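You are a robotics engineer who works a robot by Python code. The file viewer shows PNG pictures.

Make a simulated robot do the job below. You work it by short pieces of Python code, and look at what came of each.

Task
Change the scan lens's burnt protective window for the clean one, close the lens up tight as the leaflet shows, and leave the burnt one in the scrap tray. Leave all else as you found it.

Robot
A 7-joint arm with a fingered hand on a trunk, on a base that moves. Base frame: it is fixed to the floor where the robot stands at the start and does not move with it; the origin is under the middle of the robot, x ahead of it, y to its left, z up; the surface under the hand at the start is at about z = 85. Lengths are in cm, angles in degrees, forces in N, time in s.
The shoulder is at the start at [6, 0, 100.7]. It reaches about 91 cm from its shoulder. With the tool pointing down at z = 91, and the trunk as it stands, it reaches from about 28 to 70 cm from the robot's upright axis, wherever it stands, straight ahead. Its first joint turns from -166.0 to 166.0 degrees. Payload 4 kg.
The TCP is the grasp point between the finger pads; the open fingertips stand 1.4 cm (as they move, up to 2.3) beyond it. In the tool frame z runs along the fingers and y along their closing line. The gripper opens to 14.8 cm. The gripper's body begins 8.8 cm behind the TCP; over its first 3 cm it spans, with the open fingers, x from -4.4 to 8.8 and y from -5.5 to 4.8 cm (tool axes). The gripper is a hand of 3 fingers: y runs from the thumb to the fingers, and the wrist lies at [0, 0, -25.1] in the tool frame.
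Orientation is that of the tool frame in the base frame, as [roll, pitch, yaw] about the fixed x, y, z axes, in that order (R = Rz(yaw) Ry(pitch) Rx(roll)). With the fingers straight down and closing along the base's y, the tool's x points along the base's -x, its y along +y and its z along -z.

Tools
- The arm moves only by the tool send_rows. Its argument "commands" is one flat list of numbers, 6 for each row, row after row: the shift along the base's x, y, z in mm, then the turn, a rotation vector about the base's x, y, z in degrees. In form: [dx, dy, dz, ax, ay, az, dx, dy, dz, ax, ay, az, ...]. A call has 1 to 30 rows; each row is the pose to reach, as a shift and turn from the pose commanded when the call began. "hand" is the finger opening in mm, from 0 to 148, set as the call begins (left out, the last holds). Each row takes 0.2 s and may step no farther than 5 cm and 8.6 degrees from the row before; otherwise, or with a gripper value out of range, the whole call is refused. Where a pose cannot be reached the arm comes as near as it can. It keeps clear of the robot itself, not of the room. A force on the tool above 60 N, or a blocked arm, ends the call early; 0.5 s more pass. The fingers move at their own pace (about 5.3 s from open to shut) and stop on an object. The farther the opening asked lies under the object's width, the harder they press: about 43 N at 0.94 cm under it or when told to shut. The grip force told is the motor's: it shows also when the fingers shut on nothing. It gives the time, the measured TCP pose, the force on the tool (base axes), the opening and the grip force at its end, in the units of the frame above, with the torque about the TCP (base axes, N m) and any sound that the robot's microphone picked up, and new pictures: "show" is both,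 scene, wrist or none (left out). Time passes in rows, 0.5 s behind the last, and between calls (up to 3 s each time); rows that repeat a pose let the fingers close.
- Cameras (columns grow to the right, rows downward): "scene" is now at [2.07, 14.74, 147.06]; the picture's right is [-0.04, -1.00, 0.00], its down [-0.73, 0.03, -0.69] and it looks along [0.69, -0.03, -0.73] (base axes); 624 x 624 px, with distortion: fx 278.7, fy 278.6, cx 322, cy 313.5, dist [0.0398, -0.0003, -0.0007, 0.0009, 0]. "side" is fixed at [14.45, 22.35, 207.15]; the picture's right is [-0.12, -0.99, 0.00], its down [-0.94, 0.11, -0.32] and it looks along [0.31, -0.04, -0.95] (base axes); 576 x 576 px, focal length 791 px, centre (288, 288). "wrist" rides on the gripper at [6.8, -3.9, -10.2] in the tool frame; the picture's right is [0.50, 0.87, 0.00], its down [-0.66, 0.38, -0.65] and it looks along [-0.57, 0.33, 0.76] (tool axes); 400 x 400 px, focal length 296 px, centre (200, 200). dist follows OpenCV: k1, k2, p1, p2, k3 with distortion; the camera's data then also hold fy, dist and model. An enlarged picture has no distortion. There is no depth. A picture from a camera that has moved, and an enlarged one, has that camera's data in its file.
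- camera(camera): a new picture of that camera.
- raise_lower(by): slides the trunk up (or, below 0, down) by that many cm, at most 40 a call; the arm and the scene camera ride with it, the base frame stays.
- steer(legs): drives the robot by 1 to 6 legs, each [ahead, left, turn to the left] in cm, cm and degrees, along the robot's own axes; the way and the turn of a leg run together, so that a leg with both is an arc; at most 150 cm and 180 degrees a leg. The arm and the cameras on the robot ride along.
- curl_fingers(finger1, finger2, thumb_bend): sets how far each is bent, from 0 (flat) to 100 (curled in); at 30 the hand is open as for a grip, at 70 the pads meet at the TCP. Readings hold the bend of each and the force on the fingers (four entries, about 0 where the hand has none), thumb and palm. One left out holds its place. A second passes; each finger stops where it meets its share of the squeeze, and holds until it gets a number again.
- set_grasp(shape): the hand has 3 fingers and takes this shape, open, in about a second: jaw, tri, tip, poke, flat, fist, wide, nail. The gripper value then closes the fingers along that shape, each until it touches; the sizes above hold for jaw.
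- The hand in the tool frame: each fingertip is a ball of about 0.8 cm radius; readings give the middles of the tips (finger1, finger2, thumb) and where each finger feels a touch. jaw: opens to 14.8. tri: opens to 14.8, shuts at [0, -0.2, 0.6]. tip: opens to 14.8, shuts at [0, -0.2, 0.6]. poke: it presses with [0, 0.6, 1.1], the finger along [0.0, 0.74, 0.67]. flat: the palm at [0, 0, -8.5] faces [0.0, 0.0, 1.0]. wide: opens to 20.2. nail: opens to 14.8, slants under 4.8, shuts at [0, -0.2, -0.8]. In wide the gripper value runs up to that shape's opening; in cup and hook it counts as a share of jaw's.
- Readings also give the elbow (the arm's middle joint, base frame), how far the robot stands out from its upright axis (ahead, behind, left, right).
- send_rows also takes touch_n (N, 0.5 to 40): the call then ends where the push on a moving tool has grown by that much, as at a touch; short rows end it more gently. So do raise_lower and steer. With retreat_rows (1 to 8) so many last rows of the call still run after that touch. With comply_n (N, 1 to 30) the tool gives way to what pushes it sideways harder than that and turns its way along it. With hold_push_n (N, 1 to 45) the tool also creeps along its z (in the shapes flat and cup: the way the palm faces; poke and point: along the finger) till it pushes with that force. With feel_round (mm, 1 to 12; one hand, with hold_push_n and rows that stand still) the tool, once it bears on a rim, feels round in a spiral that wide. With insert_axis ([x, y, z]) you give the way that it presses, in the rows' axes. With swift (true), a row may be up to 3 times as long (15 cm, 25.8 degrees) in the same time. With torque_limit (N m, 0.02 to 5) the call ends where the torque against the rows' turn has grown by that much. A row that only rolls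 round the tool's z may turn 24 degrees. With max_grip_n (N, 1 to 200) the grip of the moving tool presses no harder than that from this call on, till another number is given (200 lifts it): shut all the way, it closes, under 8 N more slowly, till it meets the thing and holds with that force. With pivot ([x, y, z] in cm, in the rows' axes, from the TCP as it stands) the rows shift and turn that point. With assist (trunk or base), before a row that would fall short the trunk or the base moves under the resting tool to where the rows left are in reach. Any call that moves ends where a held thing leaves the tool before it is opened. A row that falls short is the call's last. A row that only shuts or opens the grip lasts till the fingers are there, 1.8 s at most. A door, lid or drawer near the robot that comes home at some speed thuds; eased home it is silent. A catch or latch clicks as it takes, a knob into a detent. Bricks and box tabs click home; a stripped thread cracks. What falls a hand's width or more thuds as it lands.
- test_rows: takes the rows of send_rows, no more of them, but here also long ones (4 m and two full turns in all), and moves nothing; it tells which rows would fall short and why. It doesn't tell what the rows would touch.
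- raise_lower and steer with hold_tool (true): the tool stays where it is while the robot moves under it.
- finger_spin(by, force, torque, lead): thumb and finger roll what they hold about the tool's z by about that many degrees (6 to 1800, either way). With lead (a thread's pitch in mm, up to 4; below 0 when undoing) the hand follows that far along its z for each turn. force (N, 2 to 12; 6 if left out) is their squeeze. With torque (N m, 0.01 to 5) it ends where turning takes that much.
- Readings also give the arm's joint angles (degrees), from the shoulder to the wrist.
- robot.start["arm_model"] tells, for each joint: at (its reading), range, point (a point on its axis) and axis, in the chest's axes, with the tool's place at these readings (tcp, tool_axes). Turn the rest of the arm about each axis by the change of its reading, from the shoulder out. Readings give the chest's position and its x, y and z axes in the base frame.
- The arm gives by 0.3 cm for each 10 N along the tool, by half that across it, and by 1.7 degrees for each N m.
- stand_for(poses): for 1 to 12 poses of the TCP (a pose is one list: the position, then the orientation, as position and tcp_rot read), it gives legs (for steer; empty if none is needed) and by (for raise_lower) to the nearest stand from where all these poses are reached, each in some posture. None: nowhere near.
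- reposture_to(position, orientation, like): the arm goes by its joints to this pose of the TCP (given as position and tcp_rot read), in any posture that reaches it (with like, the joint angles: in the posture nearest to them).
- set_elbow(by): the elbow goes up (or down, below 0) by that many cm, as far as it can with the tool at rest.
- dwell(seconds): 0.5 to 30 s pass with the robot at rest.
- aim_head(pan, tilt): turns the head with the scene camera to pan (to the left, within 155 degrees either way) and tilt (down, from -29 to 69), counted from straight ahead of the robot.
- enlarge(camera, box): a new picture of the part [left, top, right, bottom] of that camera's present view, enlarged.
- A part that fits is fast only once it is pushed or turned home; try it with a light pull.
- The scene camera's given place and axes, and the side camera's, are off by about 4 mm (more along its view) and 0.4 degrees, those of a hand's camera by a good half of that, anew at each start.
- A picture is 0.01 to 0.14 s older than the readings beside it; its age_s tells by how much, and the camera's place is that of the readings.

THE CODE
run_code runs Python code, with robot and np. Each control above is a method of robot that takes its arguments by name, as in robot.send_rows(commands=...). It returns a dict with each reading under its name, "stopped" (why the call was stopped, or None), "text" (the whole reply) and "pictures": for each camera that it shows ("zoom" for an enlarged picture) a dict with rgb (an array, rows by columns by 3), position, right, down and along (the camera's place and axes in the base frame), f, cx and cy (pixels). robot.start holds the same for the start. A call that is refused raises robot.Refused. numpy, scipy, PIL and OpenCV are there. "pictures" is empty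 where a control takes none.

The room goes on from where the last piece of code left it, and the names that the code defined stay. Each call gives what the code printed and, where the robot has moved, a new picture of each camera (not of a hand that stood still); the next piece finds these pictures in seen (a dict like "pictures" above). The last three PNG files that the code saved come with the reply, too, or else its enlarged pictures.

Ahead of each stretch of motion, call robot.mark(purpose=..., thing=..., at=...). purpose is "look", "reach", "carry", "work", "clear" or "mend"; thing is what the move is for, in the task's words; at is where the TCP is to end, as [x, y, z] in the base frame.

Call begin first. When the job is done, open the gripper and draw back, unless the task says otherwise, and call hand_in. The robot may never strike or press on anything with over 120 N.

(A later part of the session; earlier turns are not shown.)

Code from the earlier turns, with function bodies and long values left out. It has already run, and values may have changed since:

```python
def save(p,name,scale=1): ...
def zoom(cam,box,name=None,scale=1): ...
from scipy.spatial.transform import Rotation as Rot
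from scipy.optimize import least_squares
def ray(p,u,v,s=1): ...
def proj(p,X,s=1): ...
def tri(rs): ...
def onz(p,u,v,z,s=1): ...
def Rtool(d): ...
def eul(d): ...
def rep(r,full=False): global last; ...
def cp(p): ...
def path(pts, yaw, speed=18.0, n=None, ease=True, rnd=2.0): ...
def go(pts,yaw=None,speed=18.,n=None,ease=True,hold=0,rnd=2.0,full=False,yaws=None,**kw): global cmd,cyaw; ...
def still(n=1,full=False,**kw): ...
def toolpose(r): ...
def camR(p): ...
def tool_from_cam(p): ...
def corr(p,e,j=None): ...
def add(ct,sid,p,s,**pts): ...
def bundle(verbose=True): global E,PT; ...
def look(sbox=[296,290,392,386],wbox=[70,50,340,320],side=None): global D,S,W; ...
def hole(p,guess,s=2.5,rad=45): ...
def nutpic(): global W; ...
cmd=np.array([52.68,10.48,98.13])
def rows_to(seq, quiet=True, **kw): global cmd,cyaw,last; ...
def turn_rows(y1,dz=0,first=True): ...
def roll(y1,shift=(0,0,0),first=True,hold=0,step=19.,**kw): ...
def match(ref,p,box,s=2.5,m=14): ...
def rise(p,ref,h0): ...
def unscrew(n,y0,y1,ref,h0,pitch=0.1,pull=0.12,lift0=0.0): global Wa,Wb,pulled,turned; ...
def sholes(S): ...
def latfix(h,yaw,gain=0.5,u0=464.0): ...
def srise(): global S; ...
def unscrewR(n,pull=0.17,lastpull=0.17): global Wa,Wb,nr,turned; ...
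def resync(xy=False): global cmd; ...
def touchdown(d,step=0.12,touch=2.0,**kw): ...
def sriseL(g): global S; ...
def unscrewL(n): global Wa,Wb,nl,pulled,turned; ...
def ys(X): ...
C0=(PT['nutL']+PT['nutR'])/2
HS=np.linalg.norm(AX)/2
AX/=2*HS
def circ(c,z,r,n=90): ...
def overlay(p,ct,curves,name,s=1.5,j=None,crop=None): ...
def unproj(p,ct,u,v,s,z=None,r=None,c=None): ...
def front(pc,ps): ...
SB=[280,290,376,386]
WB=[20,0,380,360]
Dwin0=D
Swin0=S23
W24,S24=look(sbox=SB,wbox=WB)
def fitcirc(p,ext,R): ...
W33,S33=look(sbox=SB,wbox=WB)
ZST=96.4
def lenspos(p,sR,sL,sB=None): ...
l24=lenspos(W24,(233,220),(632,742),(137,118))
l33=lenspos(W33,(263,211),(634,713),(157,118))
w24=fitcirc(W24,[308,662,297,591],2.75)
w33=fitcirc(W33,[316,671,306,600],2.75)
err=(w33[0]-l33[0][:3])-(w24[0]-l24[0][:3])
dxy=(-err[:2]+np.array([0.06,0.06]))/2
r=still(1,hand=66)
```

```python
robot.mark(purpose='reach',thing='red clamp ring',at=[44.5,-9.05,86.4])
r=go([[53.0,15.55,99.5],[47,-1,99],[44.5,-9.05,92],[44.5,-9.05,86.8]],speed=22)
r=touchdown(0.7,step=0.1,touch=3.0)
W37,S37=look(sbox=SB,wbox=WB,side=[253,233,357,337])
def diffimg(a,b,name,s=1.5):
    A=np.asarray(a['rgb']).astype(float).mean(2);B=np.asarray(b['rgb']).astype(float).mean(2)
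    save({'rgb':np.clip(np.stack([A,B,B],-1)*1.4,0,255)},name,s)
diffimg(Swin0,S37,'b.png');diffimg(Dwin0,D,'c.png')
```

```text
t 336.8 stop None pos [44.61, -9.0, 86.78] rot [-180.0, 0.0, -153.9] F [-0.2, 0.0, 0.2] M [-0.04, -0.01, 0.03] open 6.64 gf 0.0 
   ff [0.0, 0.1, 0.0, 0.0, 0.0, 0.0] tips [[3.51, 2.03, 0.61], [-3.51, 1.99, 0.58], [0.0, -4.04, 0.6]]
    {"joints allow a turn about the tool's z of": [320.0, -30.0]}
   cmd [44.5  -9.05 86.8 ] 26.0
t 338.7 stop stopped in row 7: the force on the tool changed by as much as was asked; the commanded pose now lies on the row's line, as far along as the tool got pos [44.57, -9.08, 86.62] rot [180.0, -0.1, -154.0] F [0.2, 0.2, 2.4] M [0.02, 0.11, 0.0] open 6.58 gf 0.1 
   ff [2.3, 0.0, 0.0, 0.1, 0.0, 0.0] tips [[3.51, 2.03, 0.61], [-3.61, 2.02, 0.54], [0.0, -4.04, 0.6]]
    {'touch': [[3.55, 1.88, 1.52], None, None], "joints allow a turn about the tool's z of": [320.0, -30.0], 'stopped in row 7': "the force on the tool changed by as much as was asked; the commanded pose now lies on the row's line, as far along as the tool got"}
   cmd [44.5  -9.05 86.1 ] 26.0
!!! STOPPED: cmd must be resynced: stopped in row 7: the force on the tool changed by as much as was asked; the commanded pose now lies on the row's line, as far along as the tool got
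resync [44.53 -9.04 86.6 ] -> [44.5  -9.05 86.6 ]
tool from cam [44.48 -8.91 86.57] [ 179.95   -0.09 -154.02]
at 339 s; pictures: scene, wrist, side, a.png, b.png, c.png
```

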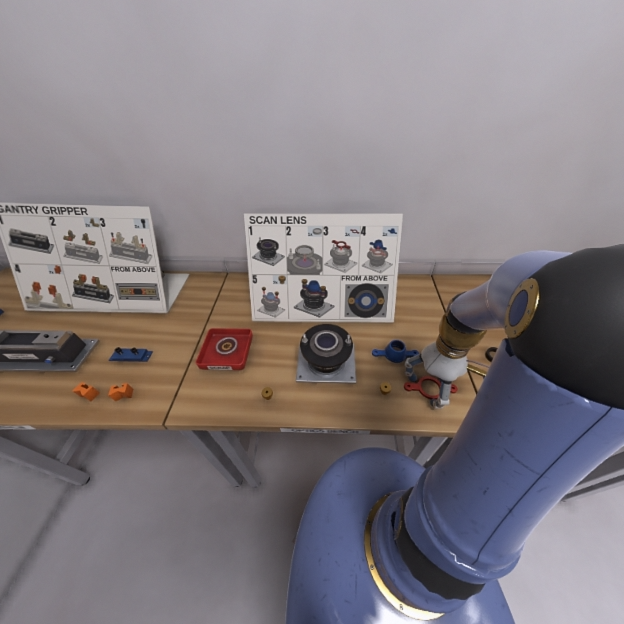

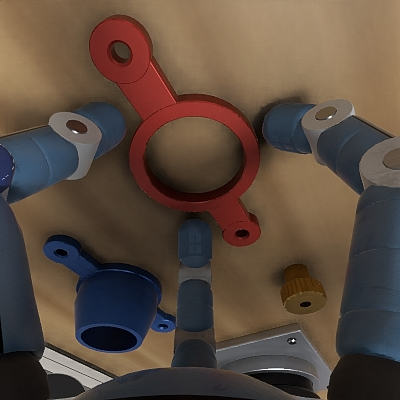

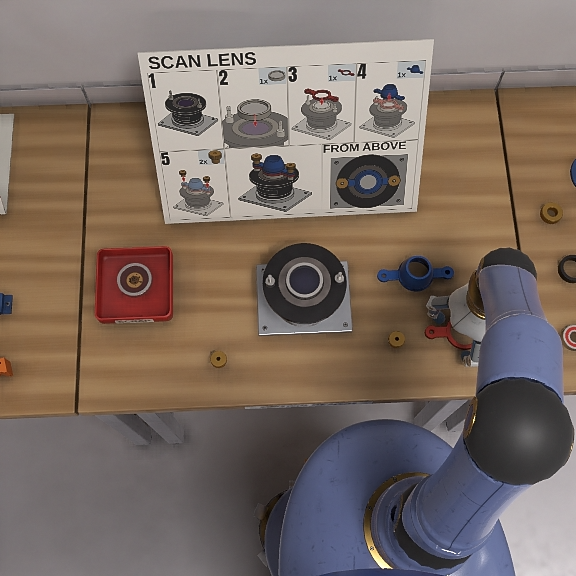

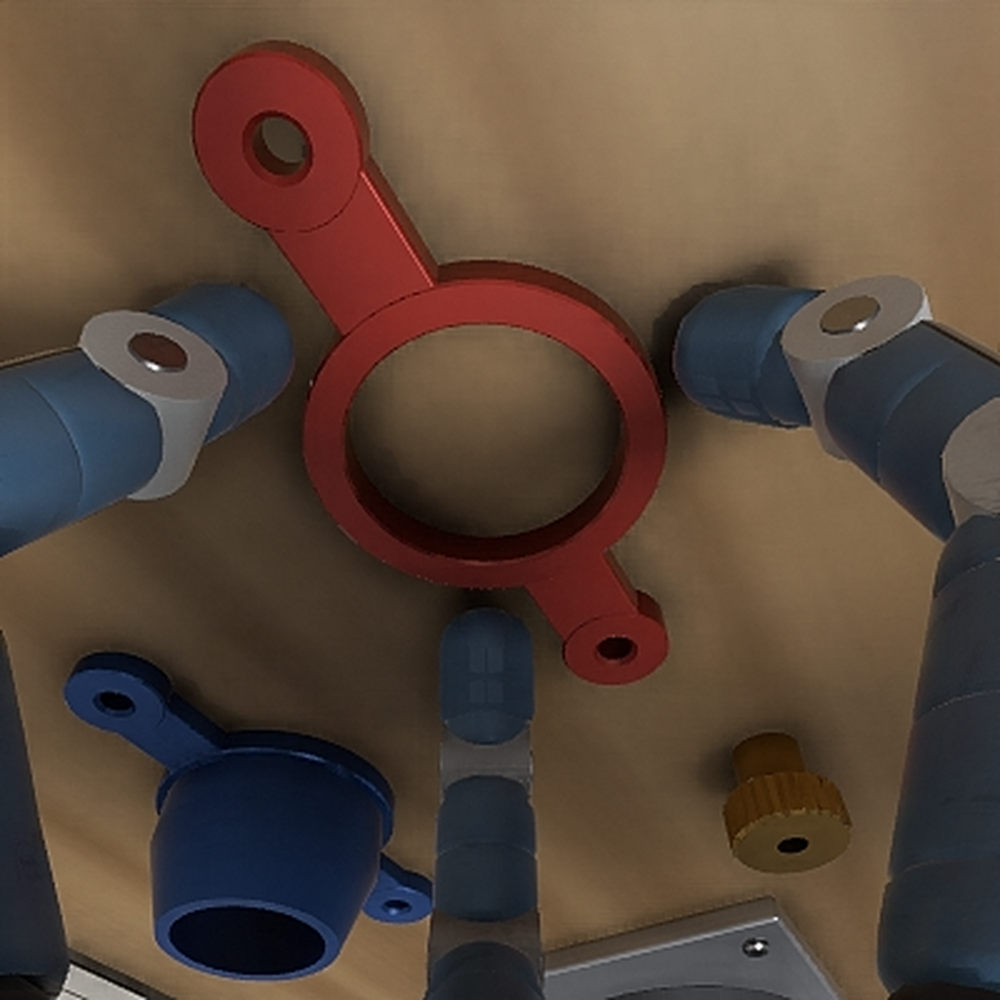

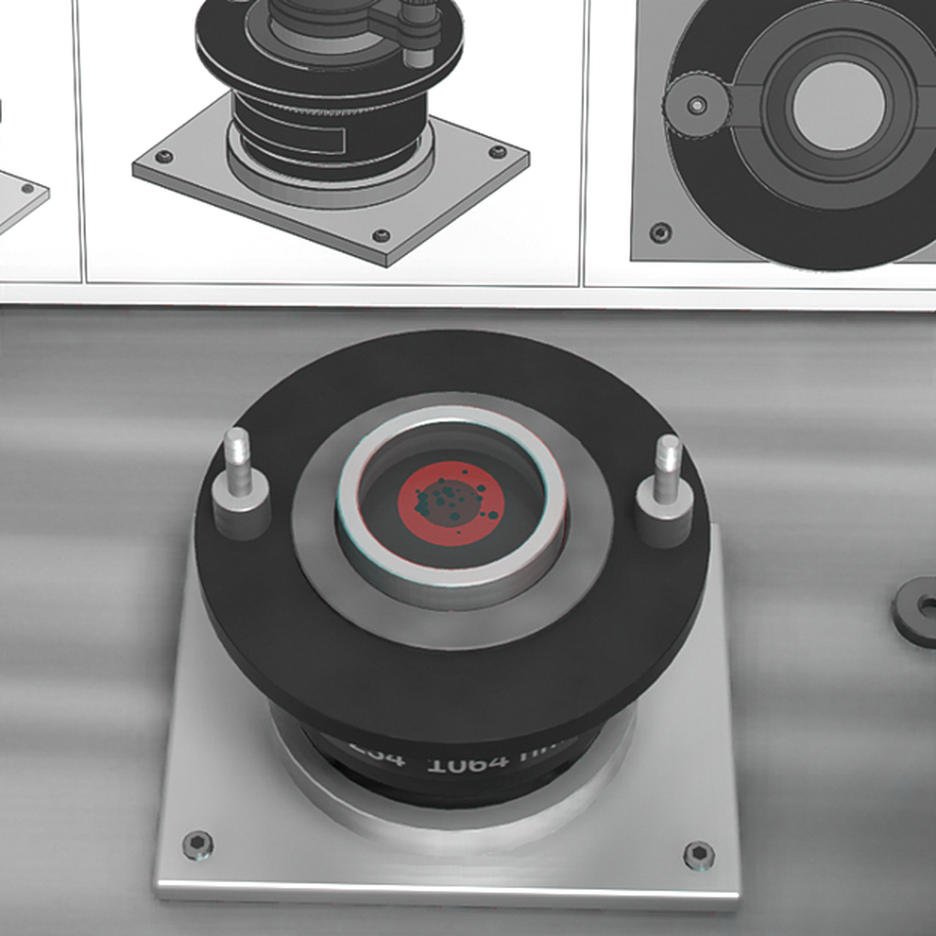

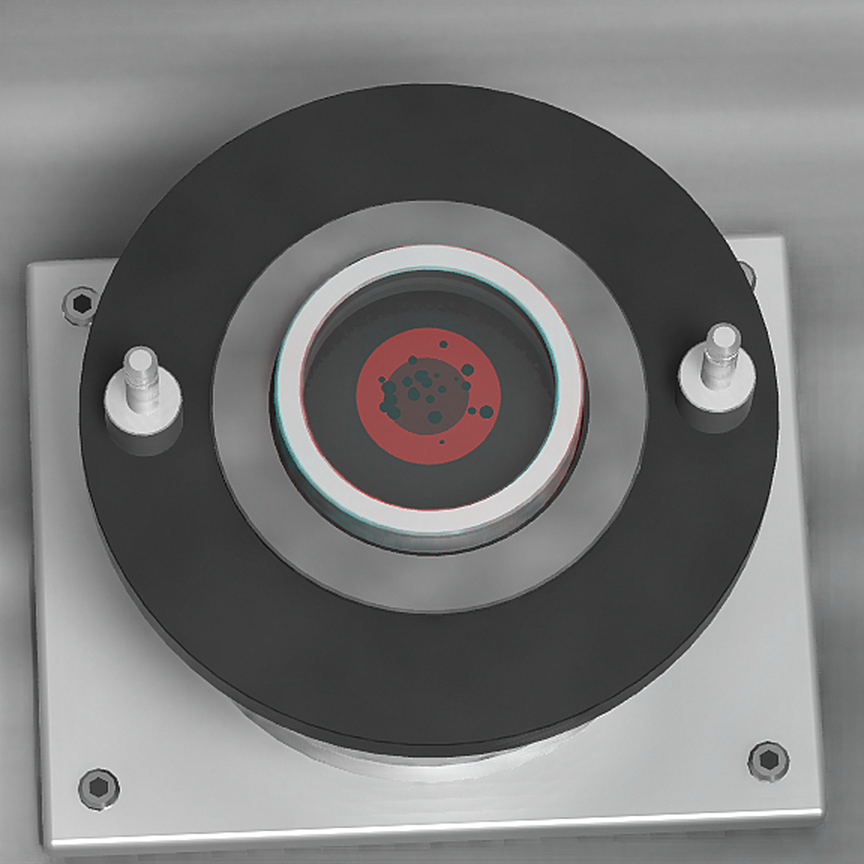

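```python
r=go(cmd+[-0.02,-0.06,-0.15],n=1,hold=6,hand=0,max_grip_n=8)
W38,S38=look(sbox=[385,345,481,441],wbox=WB)
```

```text
t 340.1 stop None pos [44.49, -9.02, 86.44] rot [180.0, -0.1, -153.9] F [0.4, -0.5, 2.4] M [-0.04, 0.04, 0.0] open 5.38 gf 7.9 
   ff [7.9, 6.5, 0.0, 0.0, 7.0, 0.1] tips [[3.09, 1.79, 0.53], [-2.97, 1.72, 0.52], [0.02, -3.29, 0.65]]
    {'mean force': [-0.8, -0.06, 3.36], 'touch': [[2.67, 1.62, 0.8], [-2.51, 1.5, 0.69], [0.04, -2.75, 0.69]], "joints allow a turn about the tool's z of": [320.0, -30.0]}
   cmd [44.48 -9.11 86.45] 26.0
tool from cam [44.44 -8.85 86.42] [ 179.98   -0.   -153.87]
at 340 s; pictures: scene, wrist, side, a.png, b.png
```

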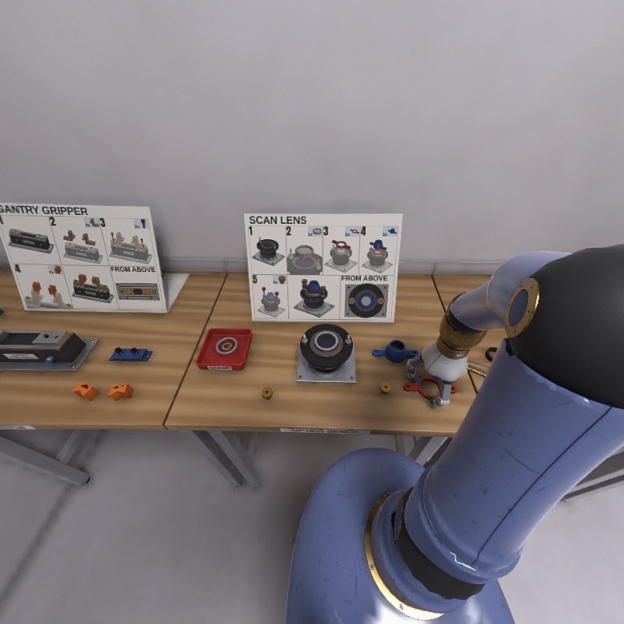

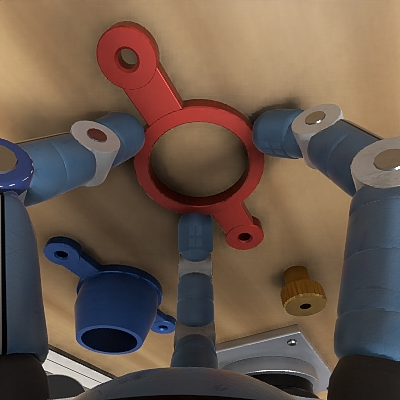

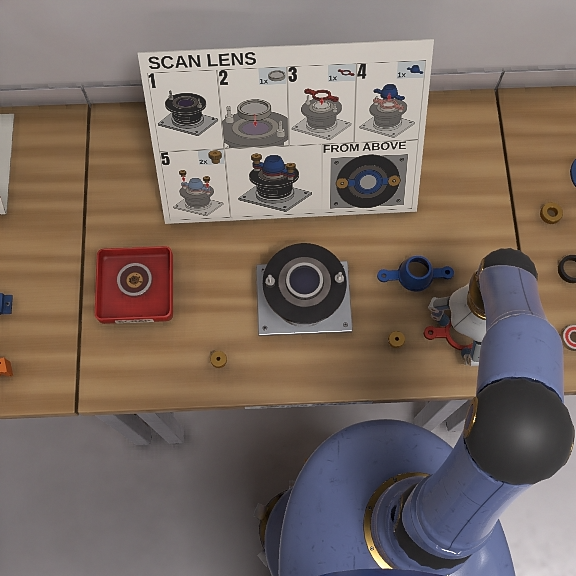

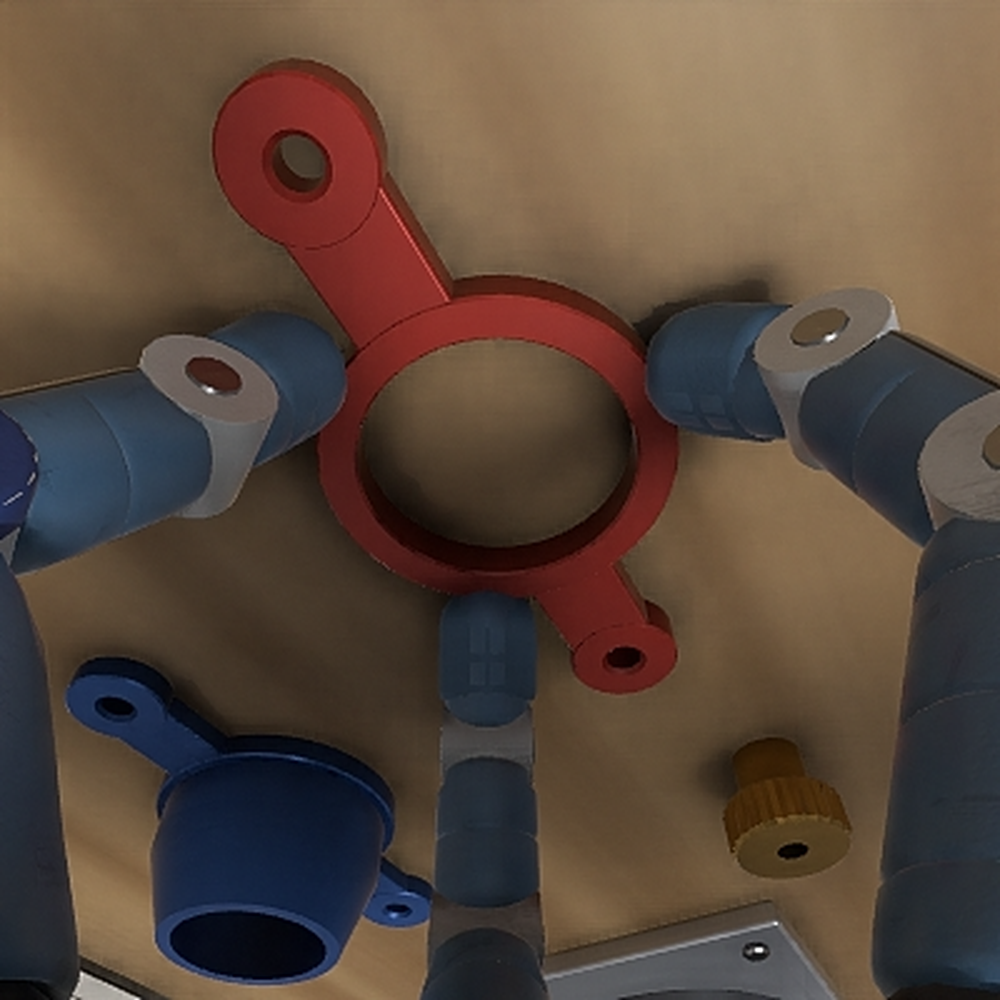

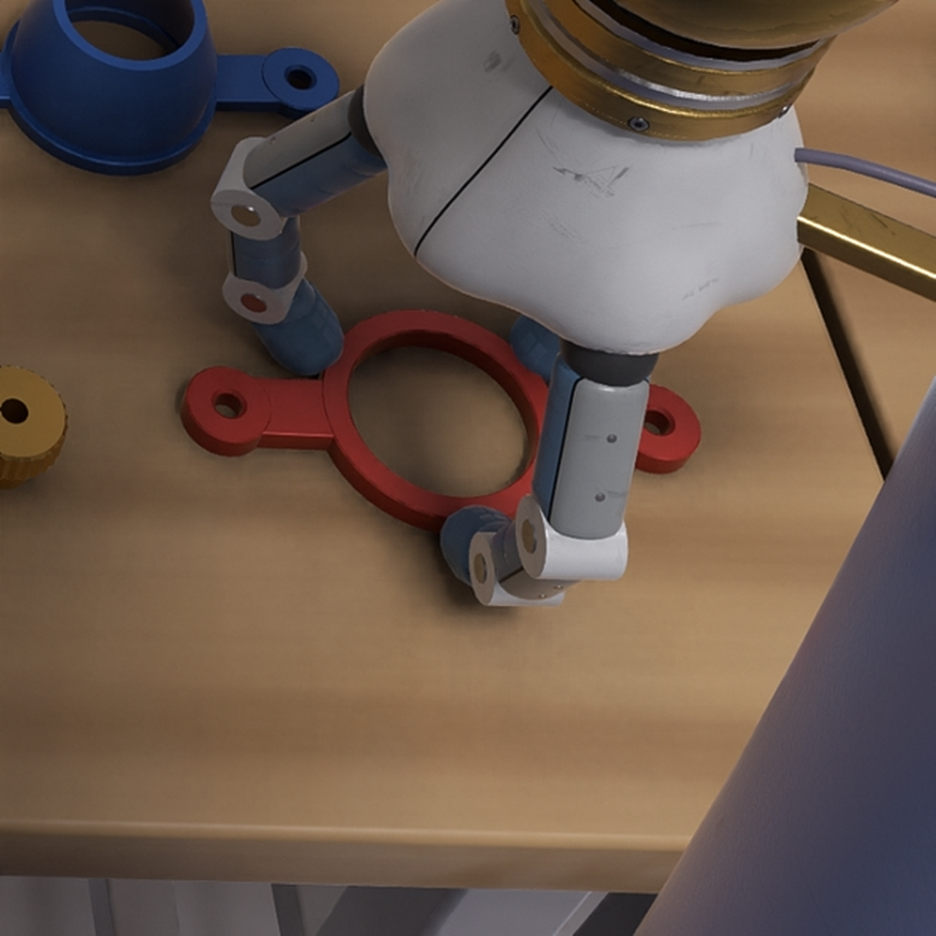

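```python
robot.mark(purpose='carry',thing='red clamp ring (onto the studs)',at=[52.98,15.5,95.9])
r=go(cmd+[0,0,2.0],n=5)
W39,S39=look(sbox=[385,345,481,441],wbox=WB)
```

```text
t 341.4 stop None pos [44.46, -9.15, 88.37] rot [180.0, 0.0, -153.9] F [-0.1, -0.1, -0.6] M [0.04, -0.01, 0.03] open 4.53 gf 7.8 
   ff [4.5, 4.2, 0.1, 0.0, 4.7, 0.1] tips [[2.59, 1.57, 0.53], [-2.54, 1.42, 0.58], [0.0, -2.84, 0.47]]
    {'touch': [[2.65, 1.4, 1.34], [-2.53, 1.24, 1.41], [0.2, -2.91, 1.41]], "joints allow a turn about the tool's z of": [310.0, -30.0]}
   cmd [44.48 -9.11 88.45] 26.0
tool from cam [44.29 -9.03 88.36] [-179.99   -0.03 -153.97]
at 341 s; pictures: scene, wrist, side, a.png, b.png
```

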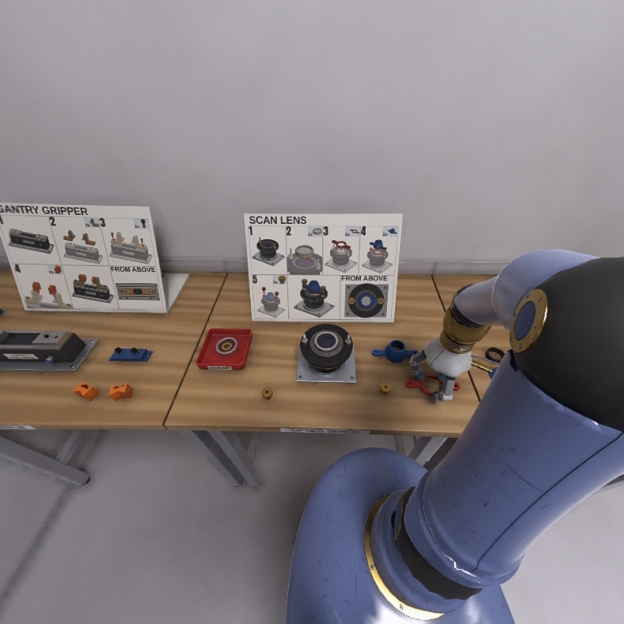

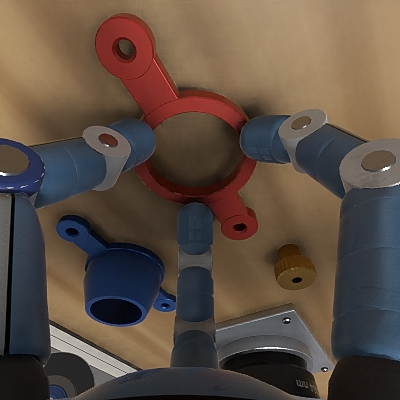

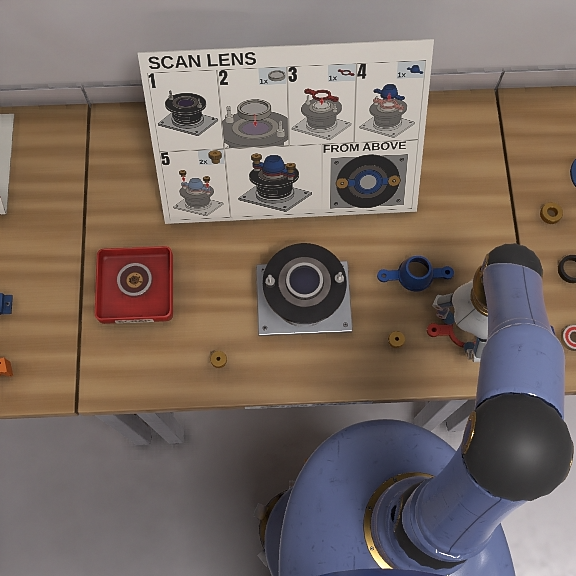

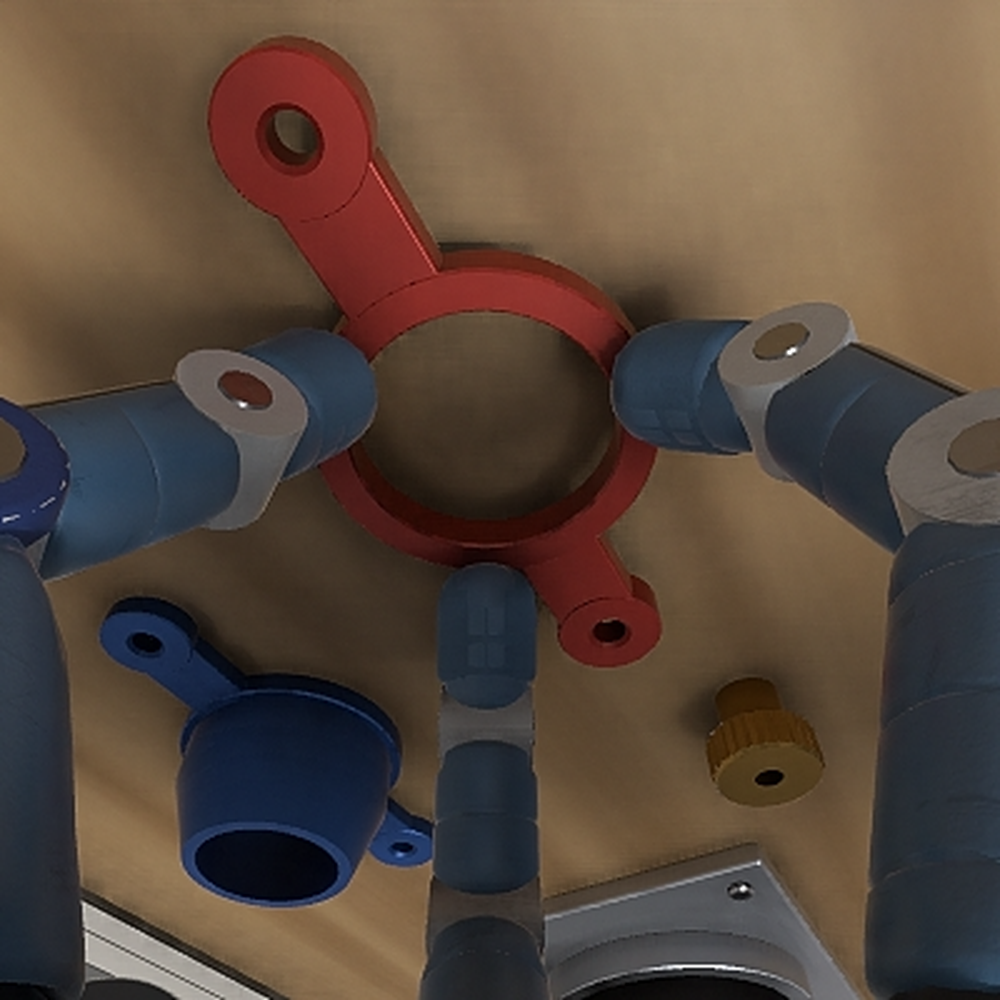

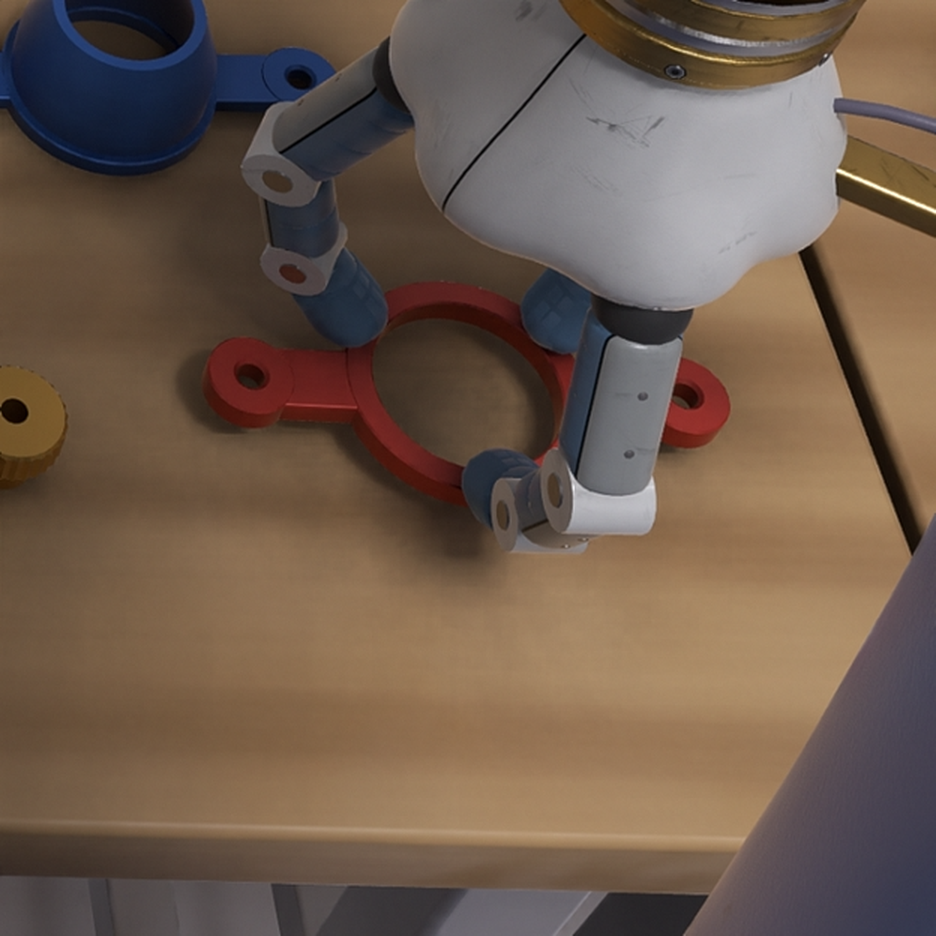

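```python
print(fitcirc(W39,[318,657,270,567],2.85),fitcirc(W38,[317,679,293,597],2.85))
r=rep(robot.dwell(seconds=2))
W40=zoom('wrist',WB,'a.png',2.5)
print(match(W39,W40,(200,40,385,230),m=6),match(W39,W40,(555,570,670,675),m=6))
Wz=zoom('wrist',[225,95,305,175],'b.png',2.5);Sz=zoom('scene',[405,362,450,407],'c.png',1.5)
```

```text
(array([ 0.1 ,  0.12, -1.75]), array([-1.4 ,  1.4 ,  1.43, -1.88])) (array([-0.09,  0.15, -0.79]), array([-0.25,  0.25,  0.26, -0.35]))
t 343.4 stop None pos [44.47, -9.15, 88.35] rot [180.0, -0.1, -153.9] F [0.0, -0.7, -0.2] M [0.02, 0.04, 0.0] open 4.54 gf 8.1 
   ff [4.6, 4.2, 0.0, 0.0, 4.7, 0.0] tips [[2.59, 1.57, 0.53], [-2.54, 1.42, 0.58], [0.0, -2.84, 0.47]]
    {'mean force': [0.18, 0.0, -0.5], 'touch': [[2.59, 1.43, 1.44], [-2.51, 1.31, 1.35], [0.18, -3.01, 1.37]]}
[ 0.02 -0.01] [ 0.12 -0.02]
at 343 s; pictures: scene, wrist, side, a.png, b.png, c.png
```

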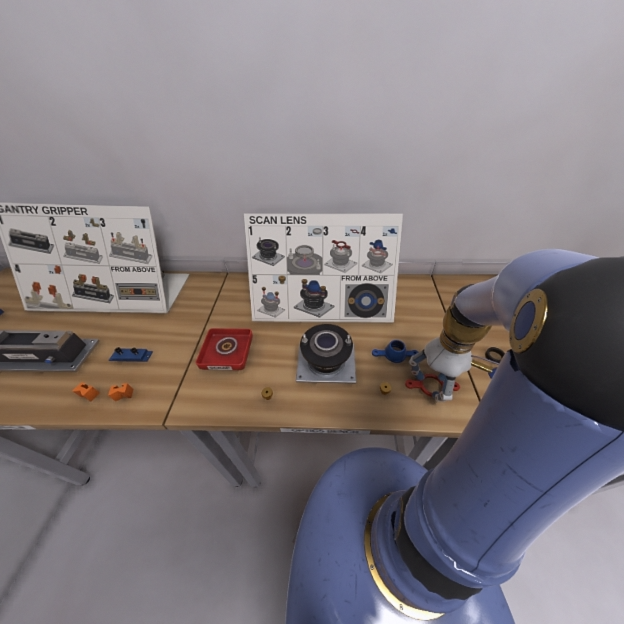

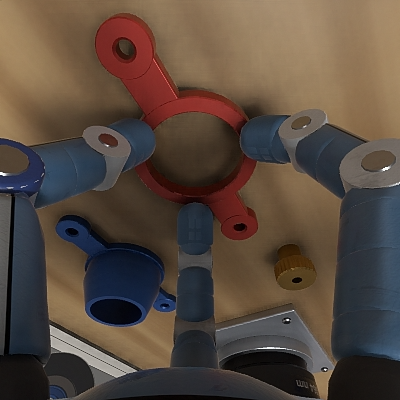

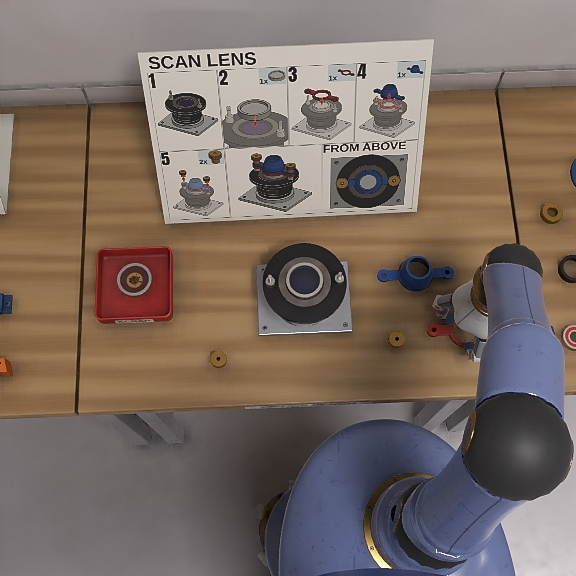

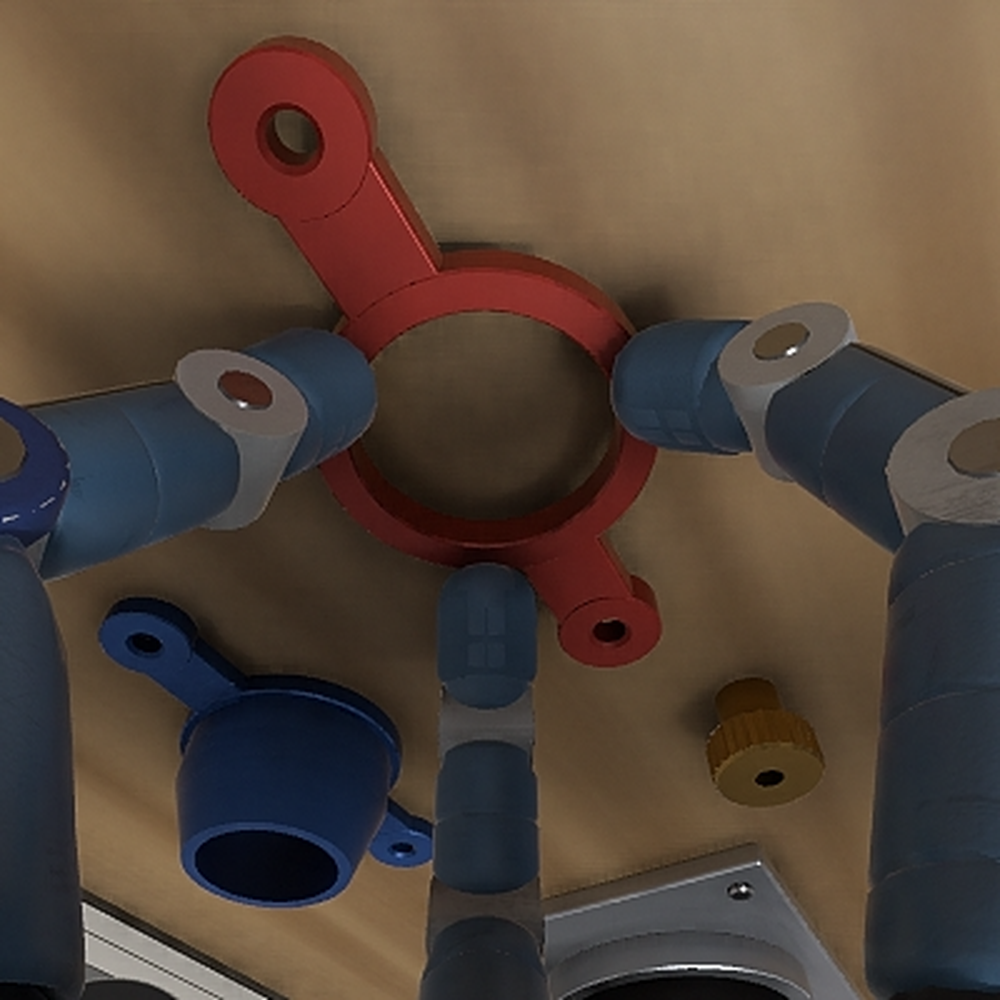

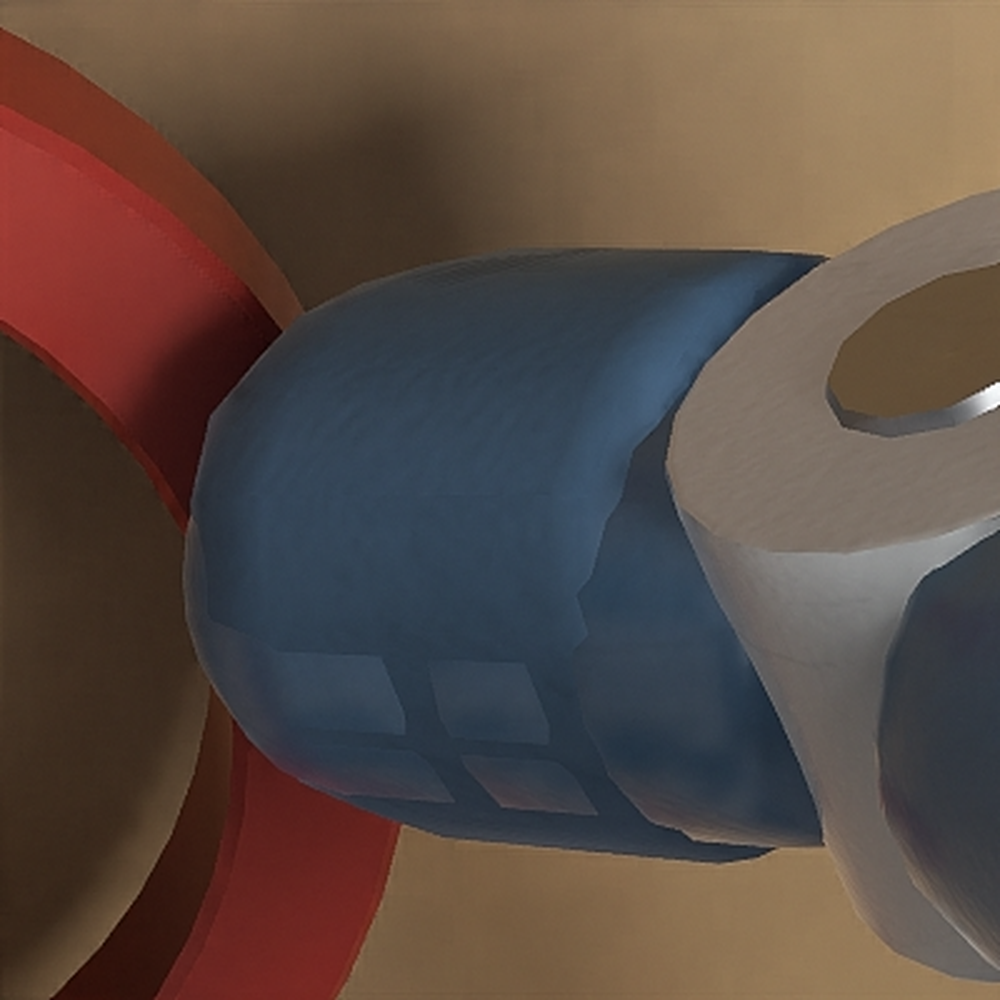

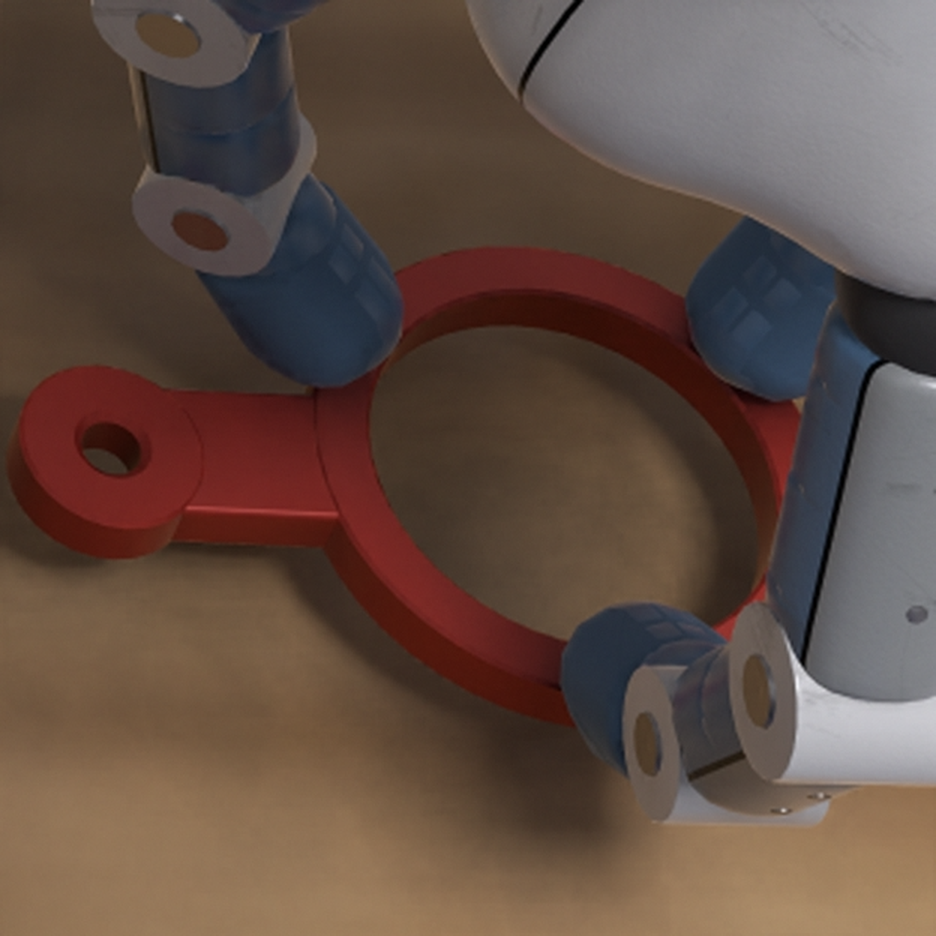

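```python
r=go([[44.6,-8.8,96],[47,-2,100.5],[52.95,15.5,100.3],[52.95,15.5,99.1]],n=26,rnd=2.5)
W41,S41=look(sbox=SB,wbox=WB)
print(match(W39,W41,(200,40,385,230),m=6),match(W39,W41,(555,570,670,675),m=6))
SZ=[296,305,356,365]
Z41=zoom('scene',SZ,'c.png',1.5)
```

```text
t 348.9 stop None pos [53.03, 15.66, 98.99] rot [180.0, 0.0, -153.9] F [0.0, -0.4, -0.6] M [0.01, -0.01, -0.01] open 4.54 gf 7.4 
   ff [4.6, 4.2, 0.0, 0.0, 4.6, 0.1] tips [[2.59, 1.57, 0.53], [-2.54, 1.42, 0.58], [0.0, -2.84, 0.47]]
    {'touch': [[2.56, 1.43, 1.42], [-2.52, 1.24, 1.39], [0.29, -2.97, 1.46]], "joints allow a turn about the tool's z of": [270.0, -80.0]}
   cmd [52.95 15.5  99.1 ] 26.0
tool from cam [52.88 15.74 99.02] [-179.98   -0.04 -153.8 ]
[-0.23  1.06] [ 0.32 -0.16]
at 349 s; pictures: scene, wrist, side, a.png, b.png, c.png
```

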